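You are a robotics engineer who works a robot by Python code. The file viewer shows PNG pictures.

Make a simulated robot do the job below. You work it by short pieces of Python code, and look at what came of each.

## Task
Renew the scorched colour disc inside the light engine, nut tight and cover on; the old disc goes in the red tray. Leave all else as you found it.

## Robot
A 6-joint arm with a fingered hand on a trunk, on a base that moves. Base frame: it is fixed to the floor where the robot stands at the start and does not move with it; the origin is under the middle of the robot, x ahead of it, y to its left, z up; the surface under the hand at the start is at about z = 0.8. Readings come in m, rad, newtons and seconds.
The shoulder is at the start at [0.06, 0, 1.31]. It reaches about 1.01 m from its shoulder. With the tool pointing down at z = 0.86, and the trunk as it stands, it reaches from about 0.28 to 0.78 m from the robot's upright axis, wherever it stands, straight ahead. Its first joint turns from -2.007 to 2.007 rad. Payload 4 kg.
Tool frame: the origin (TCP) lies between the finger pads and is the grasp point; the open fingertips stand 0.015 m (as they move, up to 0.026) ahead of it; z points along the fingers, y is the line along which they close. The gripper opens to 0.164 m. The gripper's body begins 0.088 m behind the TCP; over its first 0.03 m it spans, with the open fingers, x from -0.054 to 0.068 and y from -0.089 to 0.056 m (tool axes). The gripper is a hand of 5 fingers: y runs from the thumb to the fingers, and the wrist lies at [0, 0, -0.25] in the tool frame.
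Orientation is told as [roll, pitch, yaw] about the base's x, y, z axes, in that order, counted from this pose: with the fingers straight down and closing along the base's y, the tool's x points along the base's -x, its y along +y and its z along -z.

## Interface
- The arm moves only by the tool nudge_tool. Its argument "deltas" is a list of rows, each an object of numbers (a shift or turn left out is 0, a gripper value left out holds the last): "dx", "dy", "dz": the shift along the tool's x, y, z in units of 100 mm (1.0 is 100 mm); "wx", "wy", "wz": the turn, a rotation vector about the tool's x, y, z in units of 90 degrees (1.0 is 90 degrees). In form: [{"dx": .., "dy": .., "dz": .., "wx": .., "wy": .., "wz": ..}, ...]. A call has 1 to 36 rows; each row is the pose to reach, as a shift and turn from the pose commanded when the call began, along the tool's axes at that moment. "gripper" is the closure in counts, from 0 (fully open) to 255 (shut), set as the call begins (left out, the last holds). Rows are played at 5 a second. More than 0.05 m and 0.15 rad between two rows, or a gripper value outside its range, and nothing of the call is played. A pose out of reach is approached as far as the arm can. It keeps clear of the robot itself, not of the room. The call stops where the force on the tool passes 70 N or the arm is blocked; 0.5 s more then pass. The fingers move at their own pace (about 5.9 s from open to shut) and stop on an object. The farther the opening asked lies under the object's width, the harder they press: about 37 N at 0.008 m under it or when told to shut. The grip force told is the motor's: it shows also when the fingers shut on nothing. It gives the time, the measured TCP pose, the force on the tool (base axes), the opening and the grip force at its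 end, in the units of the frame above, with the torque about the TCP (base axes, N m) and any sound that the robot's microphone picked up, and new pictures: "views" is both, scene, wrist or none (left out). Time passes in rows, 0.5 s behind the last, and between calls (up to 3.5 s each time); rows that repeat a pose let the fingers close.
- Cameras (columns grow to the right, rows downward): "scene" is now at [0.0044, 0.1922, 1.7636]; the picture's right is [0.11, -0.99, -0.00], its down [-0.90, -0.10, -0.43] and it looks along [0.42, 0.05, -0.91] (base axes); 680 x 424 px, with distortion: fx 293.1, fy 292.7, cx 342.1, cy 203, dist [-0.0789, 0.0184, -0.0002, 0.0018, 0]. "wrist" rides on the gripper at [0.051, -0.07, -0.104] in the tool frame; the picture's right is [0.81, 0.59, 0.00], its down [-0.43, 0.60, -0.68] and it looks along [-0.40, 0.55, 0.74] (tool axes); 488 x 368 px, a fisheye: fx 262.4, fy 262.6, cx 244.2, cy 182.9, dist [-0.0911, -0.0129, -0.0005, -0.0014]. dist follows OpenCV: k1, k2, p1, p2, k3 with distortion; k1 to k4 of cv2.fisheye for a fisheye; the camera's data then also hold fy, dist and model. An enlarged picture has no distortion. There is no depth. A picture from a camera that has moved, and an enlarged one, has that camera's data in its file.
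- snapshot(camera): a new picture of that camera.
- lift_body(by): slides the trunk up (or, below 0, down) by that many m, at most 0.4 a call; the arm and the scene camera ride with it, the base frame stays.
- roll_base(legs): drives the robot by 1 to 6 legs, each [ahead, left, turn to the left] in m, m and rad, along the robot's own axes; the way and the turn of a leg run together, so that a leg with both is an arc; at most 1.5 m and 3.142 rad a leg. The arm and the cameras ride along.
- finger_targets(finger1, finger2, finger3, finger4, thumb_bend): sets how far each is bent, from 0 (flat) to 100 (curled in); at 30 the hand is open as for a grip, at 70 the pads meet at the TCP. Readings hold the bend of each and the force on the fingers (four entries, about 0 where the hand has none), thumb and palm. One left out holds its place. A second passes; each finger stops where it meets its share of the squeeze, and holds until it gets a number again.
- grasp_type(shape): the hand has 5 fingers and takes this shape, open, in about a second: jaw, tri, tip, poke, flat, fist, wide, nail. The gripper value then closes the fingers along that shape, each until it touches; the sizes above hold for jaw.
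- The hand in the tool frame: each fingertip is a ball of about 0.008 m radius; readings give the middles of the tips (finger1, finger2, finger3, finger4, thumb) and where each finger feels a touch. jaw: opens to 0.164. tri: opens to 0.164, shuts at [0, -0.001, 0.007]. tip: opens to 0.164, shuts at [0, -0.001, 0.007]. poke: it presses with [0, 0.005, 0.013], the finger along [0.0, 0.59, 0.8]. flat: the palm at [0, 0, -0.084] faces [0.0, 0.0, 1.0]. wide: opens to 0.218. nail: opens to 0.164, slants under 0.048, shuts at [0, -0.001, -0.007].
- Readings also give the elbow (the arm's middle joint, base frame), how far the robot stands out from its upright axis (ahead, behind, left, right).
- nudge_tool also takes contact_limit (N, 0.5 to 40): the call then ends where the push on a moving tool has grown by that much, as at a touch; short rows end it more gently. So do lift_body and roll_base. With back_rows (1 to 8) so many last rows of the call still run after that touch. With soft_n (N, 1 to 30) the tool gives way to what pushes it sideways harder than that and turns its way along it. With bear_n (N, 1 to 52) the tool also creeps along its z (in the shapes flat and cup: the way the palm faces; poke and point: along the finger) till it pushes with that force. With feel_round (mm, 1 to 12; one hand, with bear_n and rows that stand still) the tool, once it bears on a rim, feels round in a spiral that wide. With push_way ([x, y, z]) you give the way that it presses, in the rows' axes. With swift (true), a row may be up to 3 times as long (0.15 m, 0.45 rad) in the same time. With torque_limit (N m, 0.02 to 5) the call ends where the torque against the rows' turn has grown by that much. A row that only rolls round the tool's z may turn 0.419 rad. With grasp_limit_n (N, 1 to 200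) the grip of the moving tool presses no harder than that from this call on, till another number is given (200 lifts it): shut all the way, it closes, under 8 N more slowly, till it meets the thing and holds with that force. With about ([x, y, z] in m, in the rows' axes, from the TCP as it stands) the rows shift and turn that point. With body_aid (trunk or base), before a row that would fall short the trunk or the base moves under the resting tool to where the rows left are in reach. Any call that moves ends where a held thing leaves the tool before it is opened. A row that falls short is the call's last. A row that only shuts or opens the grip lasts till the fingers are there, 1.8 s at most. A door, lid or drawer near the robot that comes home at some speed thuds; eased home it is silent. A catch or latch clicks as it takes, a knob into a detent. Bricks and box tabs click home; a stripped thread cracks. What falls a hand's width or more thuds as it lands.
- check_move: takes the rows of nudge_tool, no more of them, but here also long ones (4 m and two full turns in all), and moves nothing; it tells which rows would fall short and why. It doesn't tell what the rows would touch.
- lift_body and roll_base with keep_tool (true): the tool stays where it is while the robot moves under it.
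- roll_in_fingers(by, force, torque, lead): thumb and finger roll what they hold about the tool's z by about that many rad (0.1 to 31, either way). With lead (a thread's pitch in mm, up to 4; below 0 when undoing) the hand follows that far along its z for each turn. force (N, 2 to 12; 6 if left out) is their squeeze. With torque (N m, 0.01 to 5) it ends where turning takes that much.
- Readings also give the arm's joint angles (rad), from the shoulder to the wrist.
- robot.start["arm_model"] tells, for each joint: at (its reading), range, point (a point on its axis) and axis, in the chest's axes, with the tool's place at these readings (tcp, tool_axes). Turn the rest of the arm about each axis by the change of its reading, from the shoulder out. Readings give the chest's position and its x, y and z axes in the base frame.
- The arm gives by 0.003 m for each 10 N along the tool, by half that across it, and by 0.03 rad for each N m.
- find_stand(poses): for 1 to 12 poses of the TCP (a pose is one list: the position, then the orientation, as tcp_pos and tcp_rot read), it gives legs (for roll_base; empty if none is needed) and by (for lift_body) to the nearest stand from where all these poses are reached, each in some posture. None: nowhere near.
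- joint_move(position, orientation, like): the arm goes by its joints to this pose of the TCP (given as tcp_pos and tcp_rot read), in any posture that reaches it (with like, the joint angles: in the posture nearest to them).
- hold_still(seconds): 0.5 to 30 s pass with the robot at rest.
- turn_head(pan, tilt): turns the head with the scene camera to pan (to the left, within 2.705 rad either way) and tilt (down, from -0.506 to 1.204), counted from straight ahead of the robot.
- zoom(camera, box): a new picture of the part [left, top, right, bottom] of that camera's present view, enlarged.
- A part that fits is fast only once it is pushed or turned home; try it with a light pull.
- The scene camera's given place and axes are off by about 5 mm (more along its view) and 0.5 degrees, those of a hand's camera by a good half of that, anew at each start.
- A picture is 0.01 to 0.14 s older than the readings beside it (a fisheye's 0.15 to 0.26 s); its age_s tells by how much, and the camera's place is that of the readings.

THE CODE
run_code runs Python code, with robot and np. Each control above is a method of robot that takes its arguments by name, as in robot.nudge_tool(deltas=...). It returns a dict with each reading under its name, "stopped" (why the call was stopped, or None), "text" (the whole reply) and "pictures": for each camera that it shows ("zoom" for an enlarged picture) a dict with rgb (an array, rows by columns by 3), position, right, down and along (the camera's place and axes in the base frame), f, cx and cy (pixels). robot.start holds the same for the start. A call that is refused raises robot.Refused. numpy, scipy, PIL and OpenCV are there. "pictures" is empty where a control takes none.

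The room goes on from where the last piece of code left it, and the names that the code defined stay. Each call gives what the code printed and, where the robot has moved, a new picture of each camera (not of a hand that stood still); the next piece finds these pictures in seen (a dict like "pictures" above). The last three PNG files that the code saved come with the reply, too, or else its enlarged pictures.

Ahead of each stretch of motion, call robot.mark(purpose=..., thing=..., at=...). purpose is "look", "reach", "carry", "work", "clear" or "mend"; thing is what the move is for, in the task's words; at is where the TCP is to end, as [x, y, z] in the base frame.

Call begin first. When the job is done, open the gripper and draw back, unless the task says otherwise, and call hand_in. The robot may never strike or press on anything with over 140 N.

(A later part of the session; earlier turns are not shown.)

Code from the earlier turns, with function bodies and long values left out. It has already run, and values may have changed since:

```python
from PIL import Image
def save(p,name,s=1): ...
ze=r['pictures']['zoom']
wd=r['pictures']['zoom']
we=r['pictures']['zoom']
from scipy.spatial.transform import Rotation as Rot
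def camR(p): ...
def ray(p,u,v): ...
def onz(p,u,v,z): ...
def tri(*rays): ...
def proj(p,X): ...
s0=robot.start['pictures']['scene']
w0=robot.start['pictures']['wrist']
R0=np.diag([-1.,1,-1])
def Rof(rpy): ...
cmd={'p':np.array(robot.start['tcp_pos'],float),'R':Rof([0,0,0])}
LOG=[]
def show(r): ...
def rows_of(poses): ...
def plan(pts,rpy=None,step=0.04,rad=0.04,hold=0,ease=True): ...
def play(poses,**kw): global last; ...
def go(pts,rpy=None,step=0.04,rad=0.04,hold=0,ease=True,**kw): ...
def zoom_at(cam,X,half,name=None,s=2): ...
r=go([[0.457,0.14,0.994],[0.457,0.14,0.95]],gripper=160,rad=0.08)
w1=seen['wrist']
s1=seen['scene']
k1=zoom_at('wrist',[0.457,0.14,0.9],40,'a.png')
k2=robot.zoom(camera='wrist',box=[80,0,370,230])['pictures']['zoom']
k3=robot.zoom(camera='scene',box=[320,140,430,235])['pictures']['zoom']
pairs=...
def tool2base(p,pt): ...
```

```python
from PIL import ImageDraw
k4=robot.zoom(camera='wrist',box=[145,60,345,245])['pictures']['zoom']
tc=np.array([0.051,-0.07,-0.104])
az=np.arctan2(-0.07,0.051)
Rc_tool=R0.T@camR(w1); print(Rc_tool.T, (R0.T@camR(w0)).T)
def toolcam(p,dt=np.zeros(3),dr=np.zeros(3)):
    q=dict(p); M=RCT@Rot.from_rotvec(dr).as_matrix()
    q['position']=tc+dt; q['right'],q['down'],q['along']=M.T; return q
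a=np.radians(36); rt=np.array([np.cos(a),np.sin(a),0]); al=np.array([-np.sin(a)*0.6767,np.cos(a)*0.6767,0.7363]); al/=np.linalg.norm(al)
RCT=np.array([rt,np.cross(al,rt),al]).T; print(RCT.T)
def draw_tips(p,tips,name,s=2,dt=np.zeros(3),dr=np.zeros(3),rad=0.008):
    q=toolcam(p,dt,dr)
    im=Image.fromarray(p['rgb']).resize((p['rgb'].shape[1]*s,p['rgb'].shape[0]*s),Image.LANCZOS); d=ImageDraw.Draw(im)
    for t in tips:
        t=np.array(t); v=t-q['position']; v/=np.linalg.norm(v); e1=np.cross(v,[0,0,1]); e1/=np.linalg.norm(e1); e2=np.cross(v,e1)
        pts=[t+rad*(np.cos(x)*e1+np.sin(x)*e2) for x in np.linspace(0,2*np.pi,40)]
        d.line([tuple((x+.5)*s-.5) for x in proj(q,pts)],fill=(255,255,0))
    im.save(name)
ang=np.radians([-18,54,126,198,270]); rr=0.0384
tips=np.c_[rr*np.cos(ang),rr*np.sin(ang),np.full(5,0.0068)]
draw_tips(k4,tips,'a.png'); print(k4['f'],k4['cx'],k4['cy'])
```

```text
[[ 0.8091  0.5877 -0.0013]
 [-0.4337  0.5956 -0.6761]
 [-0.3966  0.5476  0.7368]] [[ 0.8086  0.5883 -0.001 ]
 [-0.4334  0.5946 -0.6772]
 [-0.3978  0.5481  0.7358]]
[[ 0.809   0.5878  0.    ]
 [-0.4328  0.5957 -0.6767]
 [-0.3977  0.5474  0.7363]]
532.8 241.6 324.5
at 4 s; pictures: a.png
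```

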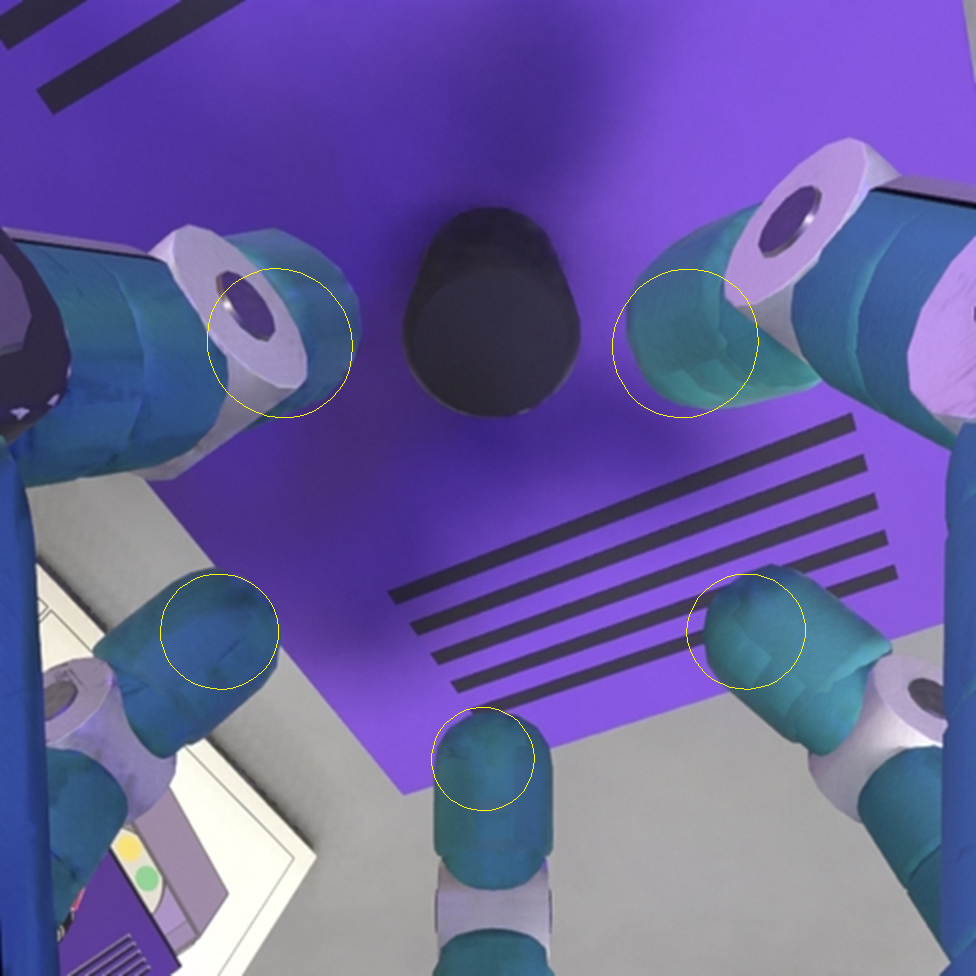

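```python
robot.mark(purpose='reach',thing='cover',at=[0.4515,0.133,0.897])
r=go([[0.4515,0.133,0.925],[0.4515,0.133,0.897]],step=0.012,gripper=182,contact_limit=4)
k5=robot.zoom(camera='wrist',box=[165,95,325,255])['pictures']['zoom']; k5['cmd_p']=cmd['p'].copy()
draw_tips(k5,r['fingertips'],'a.png',dr=np.array([0,-0.009,0])); print(r['fingertips'],k5['position'])
k6=robot.zoom(camera='wrist',box=[60,0,400,290])['pictures']['zoom']; save(k6,'b.png',2)
```

```text
{'stopped': None, 'time_s': 6.5, 'tcp_pos': [0.4503, 0.1349, 0.8979], 'tcp_rot': [-0.001, 0.004, 0.002], 'force': [0.6, 0.5, 0.9], 'torque': [-0.01, -0.01, 0.0], 'width': 0.0469, 'grasp_force': 0.0, 'finger forces': [0.0, 0.1, 0.0, 0.0, 0.0, 0.1]}
   > joints allow a turn about the tool's z of: [4.189, -1.745]
   rows 8 cmd [0.4515 0.133  0.897 ] meas-cmd [-0.0012  0.0019  0.0009]
[[0.0305, -0.0092, 0.0062], [0.0196, 0.025, 0.0063], [-0.0174, 0.0252, 0.0056], [-0.0303, -0.0102, 0.0064], [0.0, -0.031, 0.0065]] [0.4011 0.0634 1.0022]
at 7 s; pictures: scene, wrist, a.png, b.png
```

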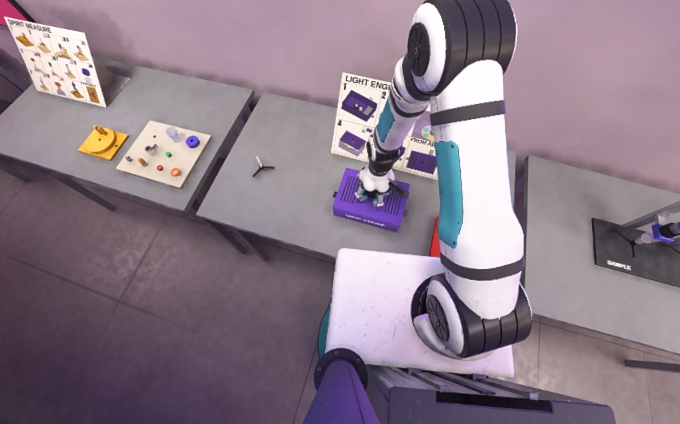

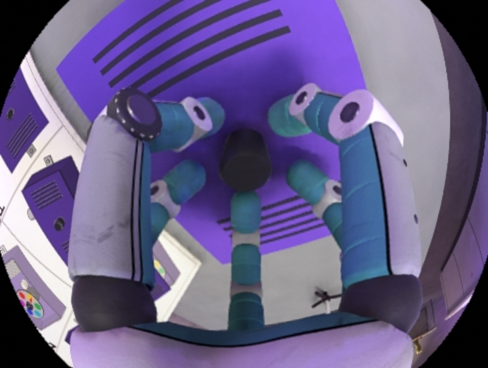

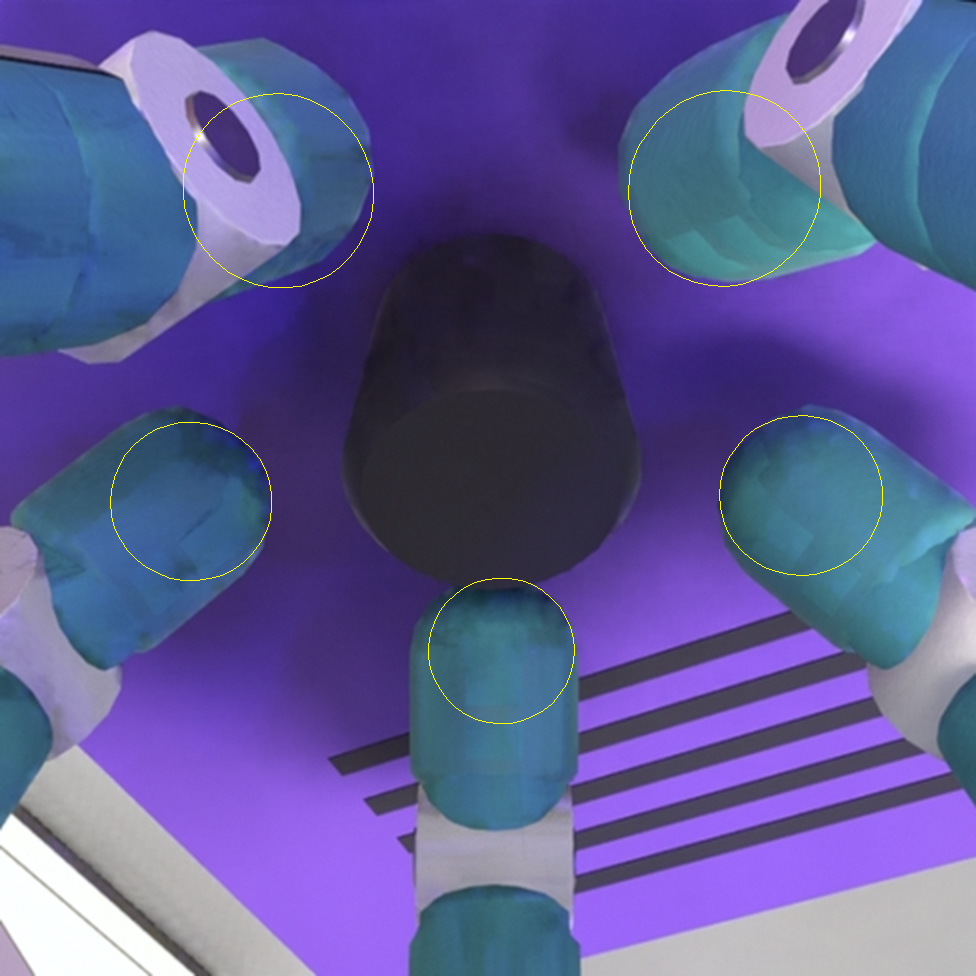

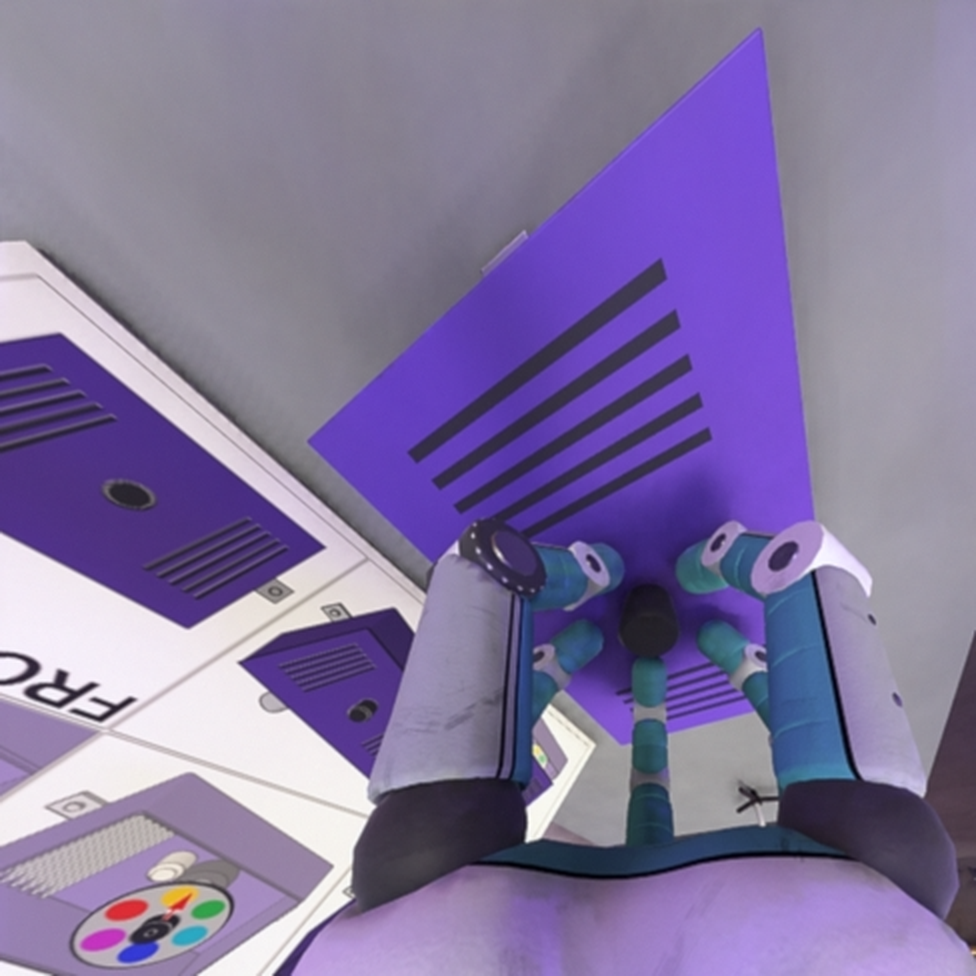

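```python
DT=np.zeros(3); DR=np.array([0,-0.008,0])
def cc(p,pos=None,R=None):
    pos=p['cmd_p'] if pos is None else np.array(pos); R=p.get('cmd_R',R0) if R is None else R
    q=toolcam(p,DT,DR); q['position']=pos+R@q['position']
    for k in ('right','down','along'): q[k]=R@q[k]
    return q
k2['cmd_p']=np.array([0.457,0.14,0.95]); k6['cmd_p']=cmd['p'].copy(); we['cmd_p']=wd['cmd_p']=np.array(robot.start['tcp_pos'])
print(tri(ray(cc(k1),536/2,372/2),ray(cc(k5),492/2,484/2)))
for a,b,c in [((170,354),(307,442),(258,437)),((566,835),(622,745),(417,755)),((302,376),(412,457),(374.5,449)),((683,342),(710,433),None),((623,129),(664,268),None)]:
    R_=[ray(cc(k2),a[0]/2,a[1]/2),ray(cc(k6),b[0]/2,b[1]/2)]
    print(tri(*R_), tri(*R_,ray(cc(we),c[0]/2,c[1]/2)) if c else '')
for z in (0.897,0.9,0.903): print(z,onz(cc(k5),492/2,484/2,z),np.linalg.norm(onz(cc(k5),343/2,470/2,z-.002)-onz(cc(k5),641/2,470/2,z-.002)))
for z in (0.872,0.875,0.878):
    a,b,c=[onz(cc(k6),u/2,v/2,z) for u,v in [(307,442),(622,745),(761,30)]]
    print(z,np.linalg.norm(a-b),np.linalg.norm(a-c),(b+c)/2)
```

```text
(array([0.4511, 0.1321, 0.9003]), [0.0001, 0.0001])
(array([0.5106, 0.0048, 0.8722]), [0.001, 0.001]) (array([0.5089, 0.006 , 0.8753]), [0.0011, 0.0011, 0.0006])
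(array([0.5531, 0.2346, 0.8723]), [0.0001, 0.0001]) (array([0.5518, 0.2329, 0.8743]), [0.0002, 0.0008, 0.001])
(array([0.4844, 0.0298, 0.873 ]), [0.0008, 0.0008]) (array([0.4833, 0.0305, 0.8759]), [0.0009, 0.001, 0.0007])
(array([0.3934, 0.0863, 0.8857]), [0.0004, 0.0004]) 
(array([0.3978, 0.0609, 0.9813]), [0.0004, 0.0004]) 
0.897 [0.4526 0.1345 0.897 ] 0.028250939394158663
0.9 [0.4511 0.1324 0.9   ] 0.02745138450564479
0.903 [0.4496 0.1304 0.903 ] 0.026651829617130845
0.872 0.23332297851276831 0.16099183086767319 [0.4531 0.1354 0.872 ]
0.875 0.2278968627334016 0.1572478348009831 [0.4519 0.1337 0.875 ]
0.878 0.2224707469540349 0.15350383873429296 [0.4506 0.132  0.878 ]
at 7 s; pictures: none, as the robot has not moved
```

```python
def still(n,**kw): return play([(cmd['p'].copy(),cmd['R'])]*n,**kw)
robot.mark(purpose='reach',thing='cover',at=[0.4515,0.133,0.894])
r=go([[0.4515,0.133,0.894]],step=0.002,hold=6,gripper=255,grasp_limit_n=20)
print(r['fingertips'],r['bend'])
COVER_HOME=cmd['p'].copy()
k7=robot.zoom(camera='wrist',box=[165,95,325,255])['pictures']['zoom']; k7['cmd_p']=cmd['p'].copy()
draw_tips(k7,r['fingertips'],'a.png',dr=DR)
k8=robot.zoom(camera='wrist',box=[60,0,400,290])['pictures']['zoom']; k8['cmd_p']=cmd['p'].copy(); save(k8,'b.png',2)
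```

```text
{'stopped': None, 'time_s': 9.0, 'tcp_pos': [0.4511, 0.1347, 0.8942], 'tcp_rot': [-0.001, 0.004, 0.002], 'force': [0.7, -0.3, -0.7], 'torque': [-0.01, -0.03, -0.01], 'width': 0.0226, 'grasp_force': 13.7, 'finger forces': [11.7, 12.0, 12.6, 12.7, 12.6, 0.0]}
   > mean force: [0.17, 0.01, 0.08]
   > touch: [[0.0101, -0.0033, 0.0054], [0.007, 0.0104, 0.0049], [-0.0106, 0.0137, 0.0049], [-0.0137, -0.0045, 0.0058], [-0.0002, -0.0103, 0.0054]]
   > joints allow a turn about the tool's z of: [4.189, -1.745]
   rows 8 cmd [0.4515 0.133  0.894 ] meas-cmd [-0.0004  0.0017  0.0002]
[[0.0142, -0.0043, 0.0056], [0.0102, 0.0145, 0.0059], [-0.0138, 0.0177, 0.0063], [-0.019, -0.0059, 0.0053], [0.0006, -0.016, 0.0056]] [67.0, 65.0, 64.0, 64.0, 65.0]
at 9 s; pictures: scene, wrist, a.png, b.png
```

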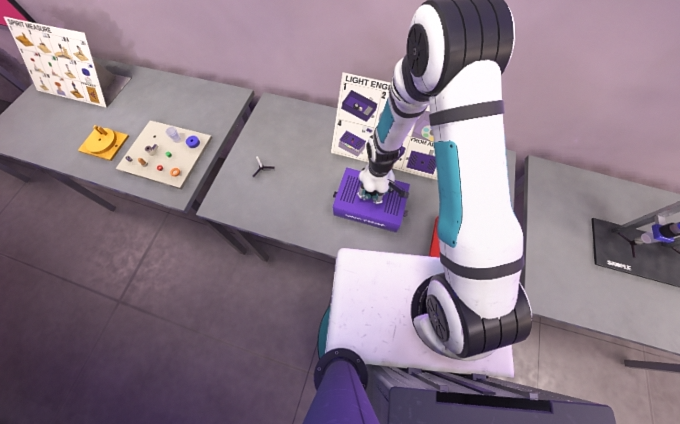

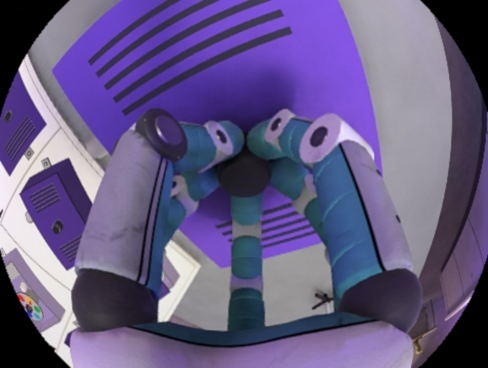

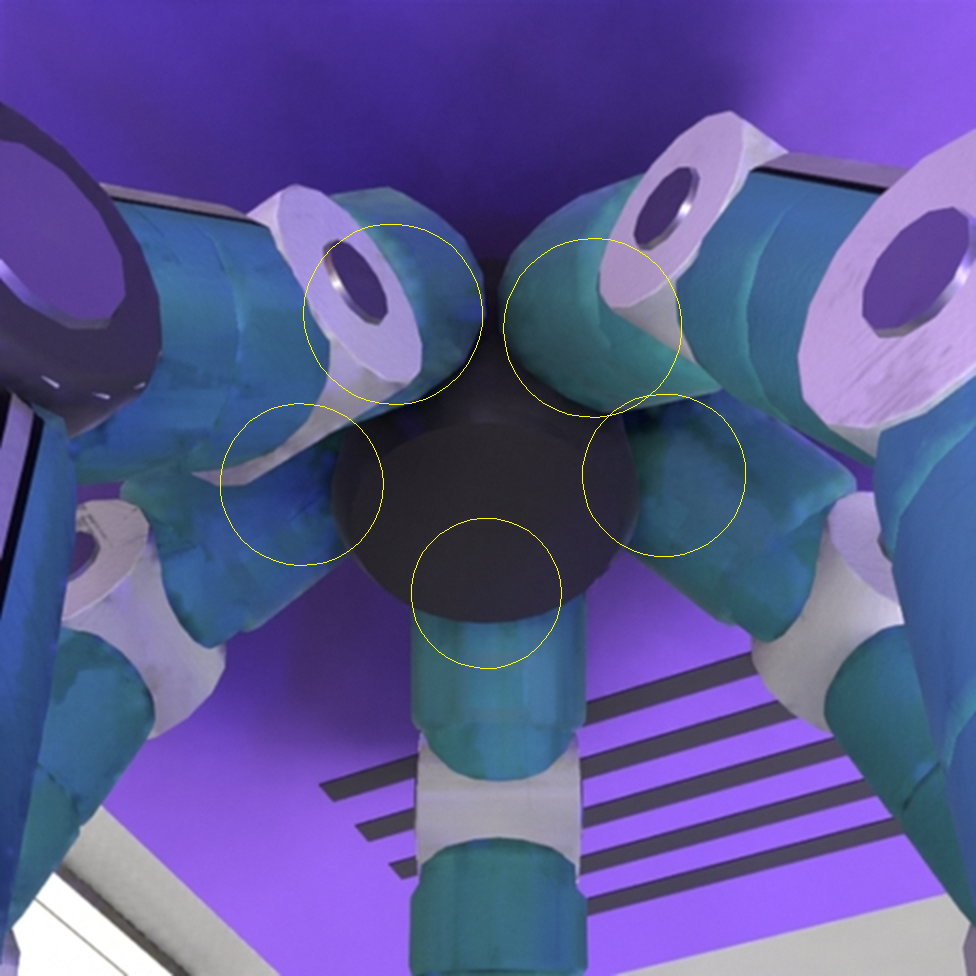

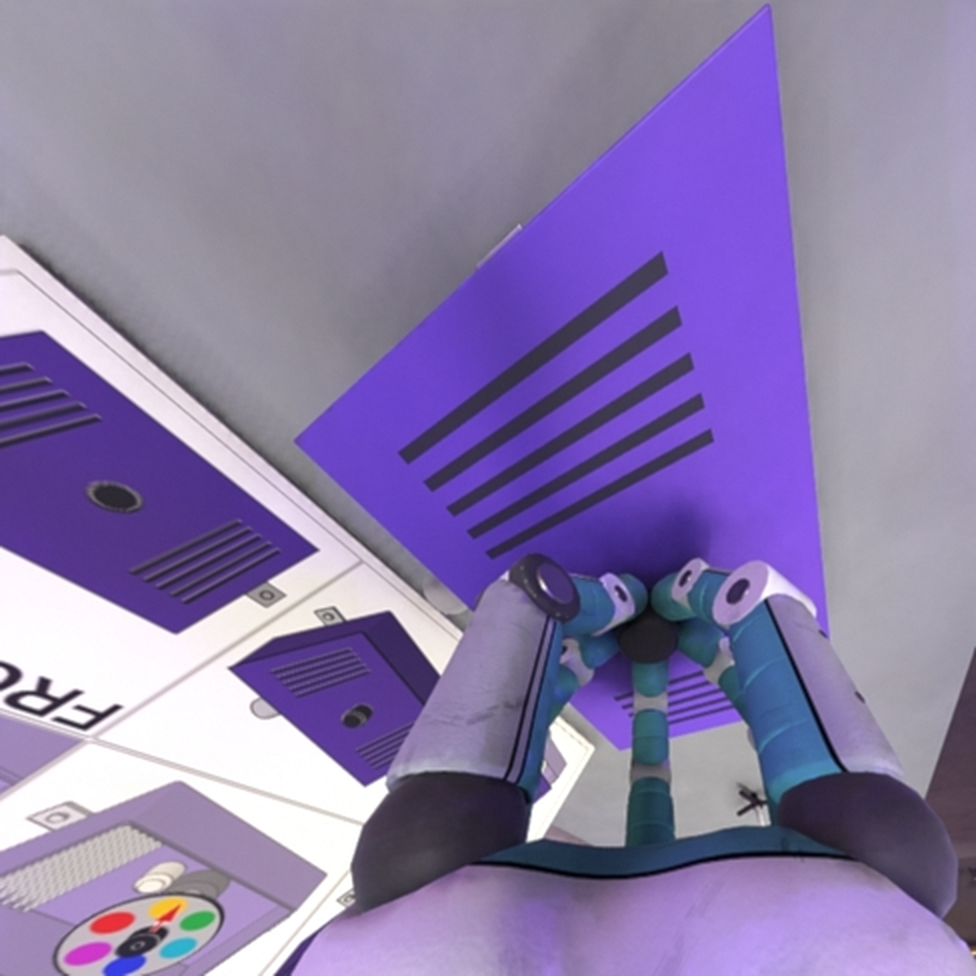

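```python
from scipy.optimize import least_squares
def circ(pts):
    pts=np.array([p for p in pts if p is not None and len(p)==3])
    f=least_squares(lambda x:np.hypot(pts[:,0]-x[0],pts[:,1]-x[1])-x[2],[0,0,0.015]); return f.x,f.fun
print(circ(last['touch']),circ(last['fingertips']))
for z in (0.897,0.899,0.901): print(z,onz(cc(k7),486/2,522/2,z),np.linalg.norm(onz(cc(k7),333/2,500/2,z-.002)-onz(cc(k7),638/2,500/2,z-.002)))
for z in (0.872,0.873,0.875):
    a,b,c=[onz(cc(k8),u/2,v/2,z) for u,v in [(294,442),(621,751),(770,5)]]
    print(z,np.linalg.norm(a-b),np.linalg.norm(a-c),(b+c)/2,np.arctan2(-(b-a)[0],(b-a)[1]))
robot.mark(purpose='carry',thing='cover',at=[0.4515,0.133,0.93])
r=go([[0.4515,0.133,0.93]],step=0.006,contact_limit=25)
print(r.get('touch'))
k9=robot.zoom(camera='wrist',box=[60,0,400,290])['pictures']['zoom']; k9['cmd_p']=cmd['p'].copy(); save(k9,'b.png',2)
k3=robot.zoom(camera='scene',box=[320,140,430,235])['pictures']['zoom']; save(k3,'c.png',1.5)
```

```text
(array([-0.0027,  0.0025,  0.0133]), array([ 0.0008, -0.0007,  0.0005, -0.0002, -0.0003])) (array([-0.003 ,  0.0023,  0.0184]), array([ 0.0001, -0.0004,  0.0004, -0.0004,  0.0003]))
0.897 [0.4543 0.1358 0.897 ] 0.028617769009980608
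0.899 [0.4533 0.1344 0.899 ] 0.028062084174835317
0.901 [0.4522 0.133  0.901 ] 0.02750639933969008
0.872 0.2380145791953 0.16340013021663877 [0.4542 0.1366 0.872 ] -0.1886405492434872
0.873 0.23612557459851194 0.16210330378634802 [0.4537 0.136  0.873 ] -0.18864054924348697
0.875 0.23234756540493573 0.15950965092576647 [0.4529 0.1348 0.875 ] -0.18864054924348655
{'stopped': None, 'time_s': 12.0, 'tcp_pos': [0.4486, 0.1339, 0.9319], 'tcp_rot': [-0.001, 0.006, 0.002], 'force': [-0.5, -0.7, -3.7], 'torque': [-0.02, 0.03, -0.01], 'width': 0.0226, 'grasp_force': 19.9, 'finger forces': [16.0, 17.5, 17.8, 17.9, 17.6, 0.0]}
   > touch: [[0.0089, -0.0019, 0.0055], [0.0069, 0.0104, 0.0056], [-0.01, 0.0136, 0.005], [-0.0137, -0.0037, 0.0051], [0.0006, -0.0106, 0.0051]]
   > joints allow a turn about the tool's z of: [4.189, -1.745]
   rows 9 cmd [0.4515 0.133  0.93  ] meas-cmd [-0.0029  0.0009  0.0019]
[[0.0089, -0.0019, 0.0055], [0.0069, 0.0104, 0.0056], [-0.01, 0.0136, 0.005], [-0.0137, -0.0037, 0.0051], [0.0006, -0.0106, 0.0051]]
at 12 s; pictures: scene, wrist, b.png, c.png
```

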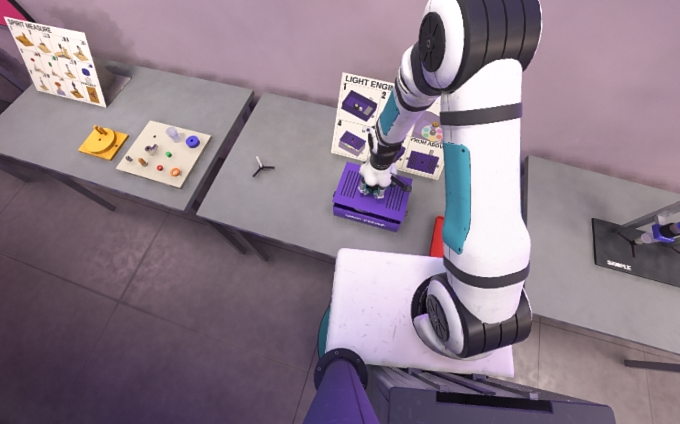

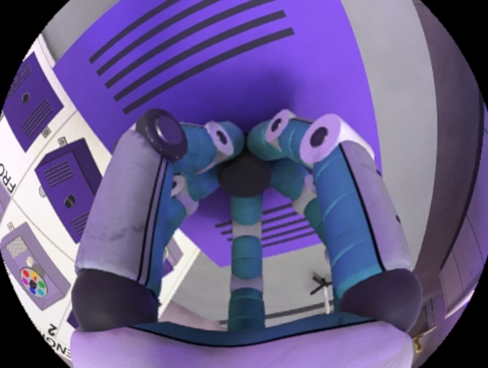

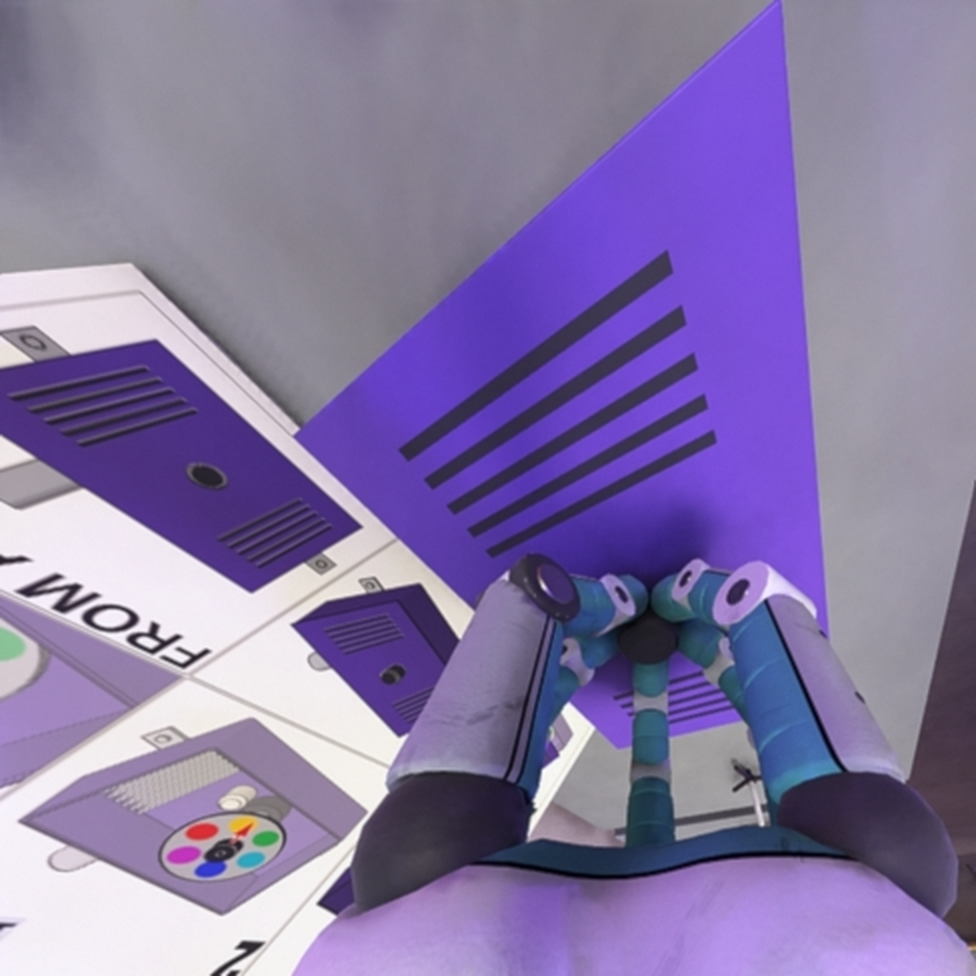

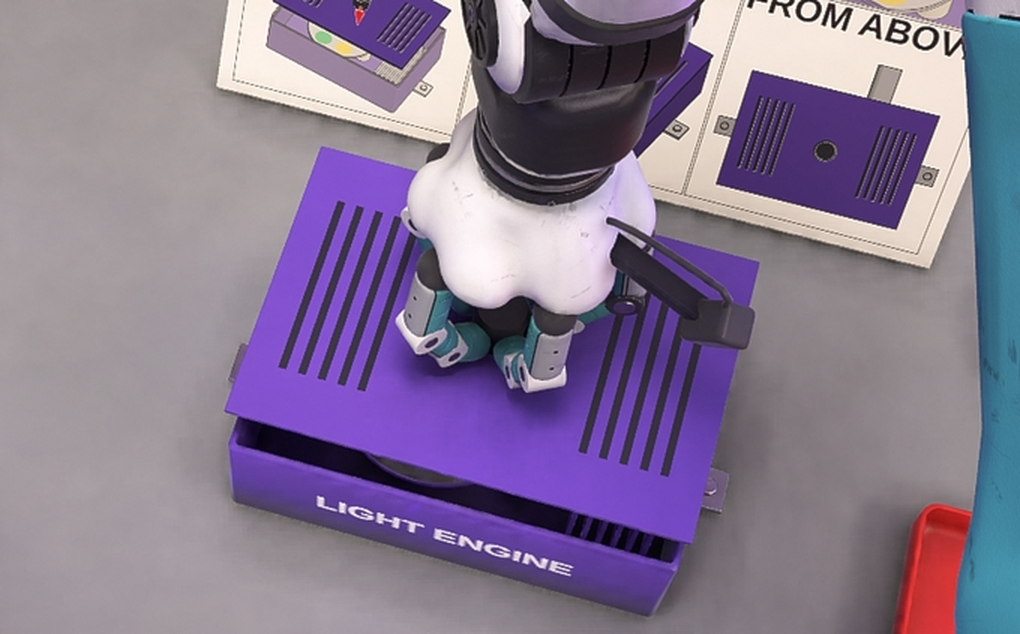

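```python
robot.mark(purpose='carry',thing='cover',at=[0.423,0.412,0.832])
r=go([[0.423,0.412,0.93],[0.423,0.412,0.86]],step=0.035,rad=0.025)
r=go([[0.423,0.412,0.82]],step=0.003,ease=False,contact_limit=4)
k3=robot.zoom(camera='scene',box=[240,135,430,250])['pictures']['zoom']; save(k3,'c.png',1.5)
```

```text
{'stopped': None, 'time_s': 15.0, 'tcp_pos': [0.4216, 0.4127, 0.8614], 'tcp_rot': [-0.001, 0.006, 0.002], 'force': [0.5, 0.3, -2.8], 'torque': [0.0, 0.05, 0.01], 'width': 0.0226, 'grasp_force': 19.9, 'finger forces': [15.5, 18.0, 17.7, 18.1, 17.4, 0.0]}
   > touch: [[0.0104, -0.0014, 0.0051], [0.0072, 0.0113, 0.0054], [-0.0093, 0.0143, 0.0051], [-0.0143, -0.0042, 0.0045], [0.0001, -0.0107, 0.0053]]
   > joints allow a turn about the tool's z of: [3.665, -2.269]
   rows 13 cmd [0.423 0.412 0.86 ] meas-cmd [-0.0014  0.0007  0.0014]
{'stopped': "stopped in row 12: the force on the tool changed by as much as was asked; the commanded pose now lies on the row's line, as far along as the tool got", 'time_s': 18.0, 'tcp_pos': [0.4197, 0.4132, 0.8319], 'tcp_rot': [-0.001, 0.004, 0.002], 'force': [0.2, -0.1, -2.0], 'torque': [0.0, 0.02, 0.01], 'width': 0.0223, 'grasp_force': 19.9, 'finger forces': [15.4, 18.0, 18.7, 18.4, 18.0, 0.0]}
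   > touch: [[0.0104, -0.0019, 0.0064], [0.0073, 0.0116, 0.0048], [-0.0104, 0.0139, 0.0037], [-0.0138, -0.0036, 0.0055], [0.0005, -0.0112, 0.0049]]
   > joints allow a turn about the tool's z of: [3.665, -2.269]
   > stopped in row 12: the force on the tool changed by as much as was asked; the commanded pose now lies on the row's line, as far along as the tool got
   rows 14 cmd [0.423 0.412 0.82 ] meas-cmd [-0.0033  0.0012  0.0119]
at 18 s; pictures: scene, wrist, c.png
```

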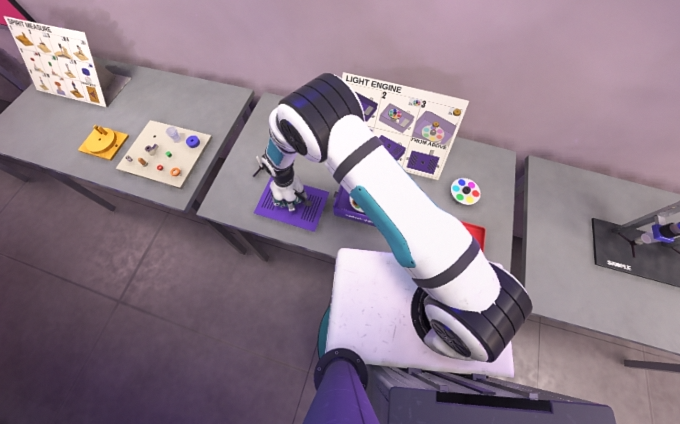

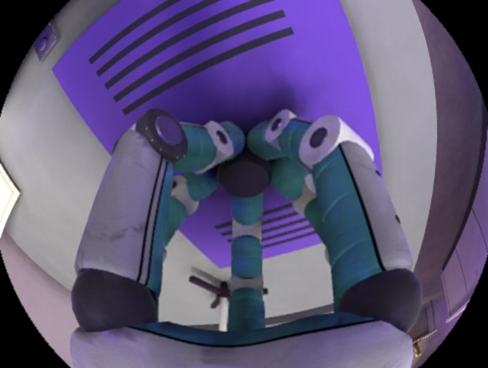

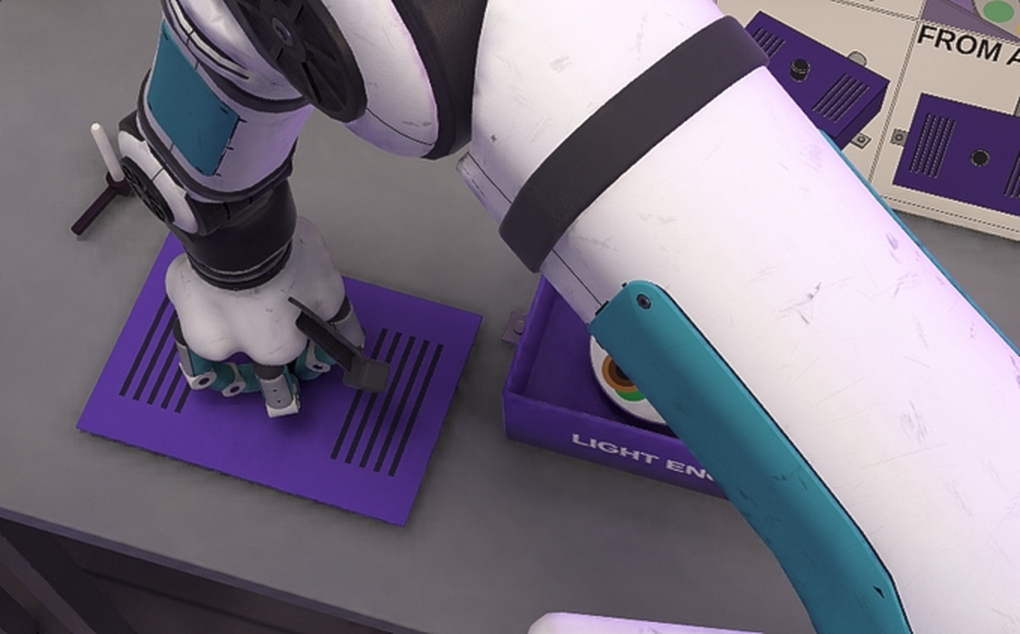

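```python
BIAS=np.array([-0.0018,0.0014,0.0012])
cmd['p']=np.array([0.423,0.412,0.8308])
def play(poses,**kw):
    global last
    p0=cmd['p'].copy()
    r=robot.nudge_tool(deltas=rows_of(poses),**kw); last=r
    m=np.array(r['tcp_pos'])-BIAS
    if r['stopped']:
        P=[p0]+[np.array(p) for p,_ in poses]; best=(1e9,None,None)
        for i in range(len(poses)):
            a,b=P[i],P[i+1]; L=np.dot(b-a,b-a); t=np.clip(np.dot(m-a,b-a)/L,0,1) if L>0 else 0
            q=a+t*(b-a); d=np.linalg.norm(q-m)
            if d<best[0]: best=(d,q,poses[i][1])
        cmd['p'],cmd['R']=best[1],best[2]
    else:
        cmd['p'],cmd['R']=np.array(poses[-1][0]),poses[-1][1]
    show(r); print('   rows',len(poses),'cmd',cmd['p'],'meas-cmd',m-cmd['p'])
    LOG.append((cmd['p'].copy(),r))
    return r
kp=robot.zoom(camera='wrist',box=[60,0,400,290])['pictures']['zoom']; kp['cmd_p']=cmd['p'].copy()
zn=robot.zoom(camera='scene',box=[440,170,495,212])['pictures']['zoom']
COVER_PARK=np.array([0.423,0.412,0.8303])
robot.mark(purpose='clear',thing='cover',at=[0.423,0.412,0.8303])
r=go([COVER_PARK],gripper=182,hold=4)
robot.mark(purpose='reach',thing='nut',at=[0.445,0.15,0.935])
r=go([[0.423,0.412,0.935],[0.445,0.15,0.935]],rad=0.06)
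n1=zoom_at('wrist',[0.445,0.15,0.85],90,'a.png')
n2=robot.zoom(camera='scene',box=[320,150,430,235])['pictures']['zoom']; save(n2,'c.png',1.5)
```

```text
{'stopped': None, 'time_s': 20.1, 'tcp_pos': [0.4211, 0.4135, 0.8305], 'tcp_rot': [-0.001, 0.004, 0.002], 'force': [0.4, 0.0, -0.7], 'torque': [0.0, -0.02, -0.04], 'width': 0.0475, 'grasp_force': 0.0, 'finger forces': [0.0, 0.0, 0.0, 0.0, 0.1, 0.0]}
   > mean force: [-0.03, -0.21, -0.1]
   > joints allow a turn about the tool's z of: [3.665, -2.269]
   rows 5 cmd [0.423  0.412  0.8303] meas-cmd [-0.0001  0.0001 -0.001 ]
{'stopped': None, 'time_s': 23.0, 'tcp_pos': [0.4437, 0.1515, 0.9356], 'tcp_rot': [0.0, 0.004, 0.002], 'force': [0.4, 0.0, 1.0], 'torque': [-0.02, 0.01, 0.02], 'width': 0.0475, 'grasp_force': 0.3, 'finger forces': [0.0, 0.0, 0.1, 0.0, 0.0, 0.0]}
   > joints allow a turn about the tool's z of: [4.189, -1.745]
   rows 12 cmd [0.445 0.15  0.935] meas-cmd [ 0.0005  0.0001 -0.0006]
at 23 s; pictures: scene, wrist, a.png, c.png
```

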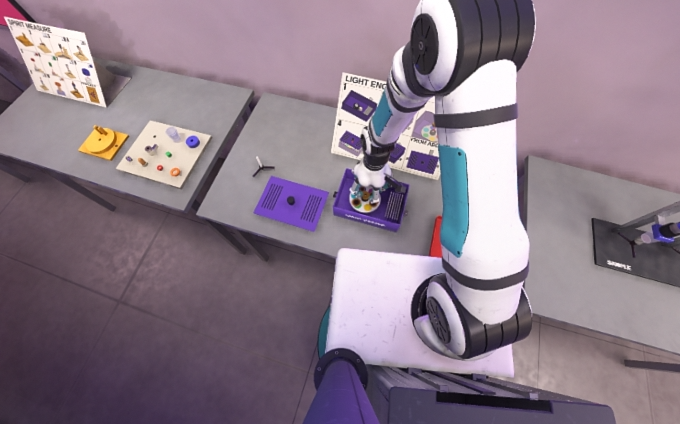

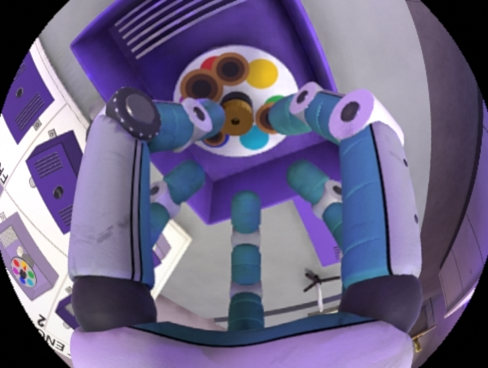

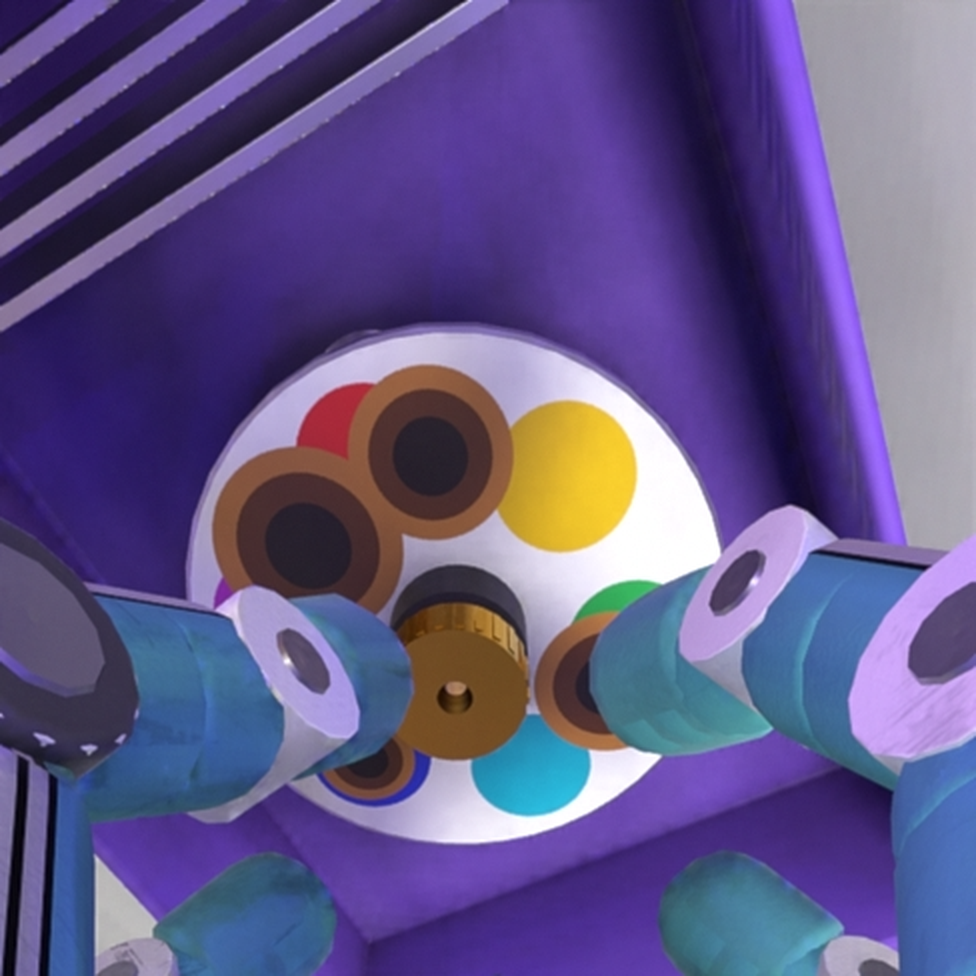

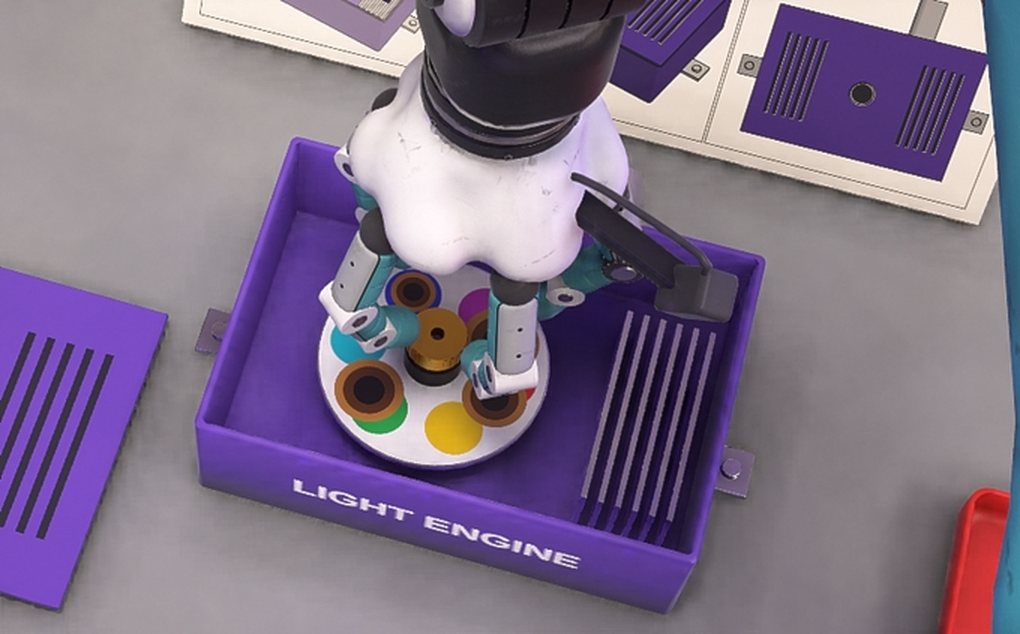

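```python
DT=np.array([-0.0012,0.001,0])
for k in (k1,k5,k7,k9,kp,n1): print(k['position']-(k['cmd_p']+R0@tc), k['along'])
print(n2['position'],n2['along'],n2['right'],ze['position'],ze['along'])
def sc(p):
    q=dict(p)
    for k in ('right','down','along'): q[k]=s0[k]
    q['position']=s0['position']+np.array([-0.006,-0.0043,0]); return q
print('nut top',tri(ray(cc(n1),455/2,697/2),ray(sc(n2),438/1.5,334/1.5)))
print('yellow',tri(ray(cc(n1),565/2,475/2),ray(sc(n2),454/1.5,428/1.5)))
print('blue burn',tri(ray(cc(n1),367/2,762/2),ray(sc(n2),413/1.5,292/1.5)))
print([onz(sc(n2),u/1.5,v/1.5,0.872) for u,v in [(294,137),(767,258),(696,564),(194,427)]])
n3=zoom_at('wrist',[0.448,0.16,0.862],36,'a.png')
n4=robot.zoom(camera='scene',box=[340,172,395,218])['pictures']['zoom']; save(n4,'c.png',1.5)
n5=robot.zoom(camera='wrist',box=[60,0,400,290])['pictures']['zoom']; n5['cmd_p']=cmd['p'].copy(); save(n5,'b.png',2)
```

```text
[-0.0004  0.0004  0.0005] [ 0.3966  0.5476 -0.7368]
[0.0006 0.0004 0.0012] [ 0.3965  0.5472 -0.7372]
[-0.001   0.0005  0.0018] [ 0.3959  0.5475 -0.7373]
[ 0.0007 -0.0004  0.0026] [ 0.3972  0.5463 -0.7374]
[0.0004 0.     0.0016] [ 0.3973  0.5474 -0.7365]
[0.001  0.0005 0.0008] [ 0.397   0.5475 -0.7366]
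[0.0045 0.1948 1.7633] [ 0.4227  0.0441 -0.9052] [ 0.1066 -0.9943  0.0013] [0.0044 0.1922 1.7636] [ 0.4227  0.0454 -0.9051]
nut top (array([0.4596, 0.1559, 0.8621]), [0.0001, 0.0001])
yellow (array([0.4249, 0.1435, 0.8341]), [0.0007, 0.0007])
blue burn (array([0.4957, 0.1687, 0.8345]), [0.0003, 0.0003])
[array([0.5533, 0.2329, 0.872 ]), array([0.5109, 0.006 , 0.872 ]), array([0.354 , 0.0356, 0.872 ]), array([0.396 , 0.2624, 0.872 ])]
at 23 s; pictures: a.png, c.png, b.png
```

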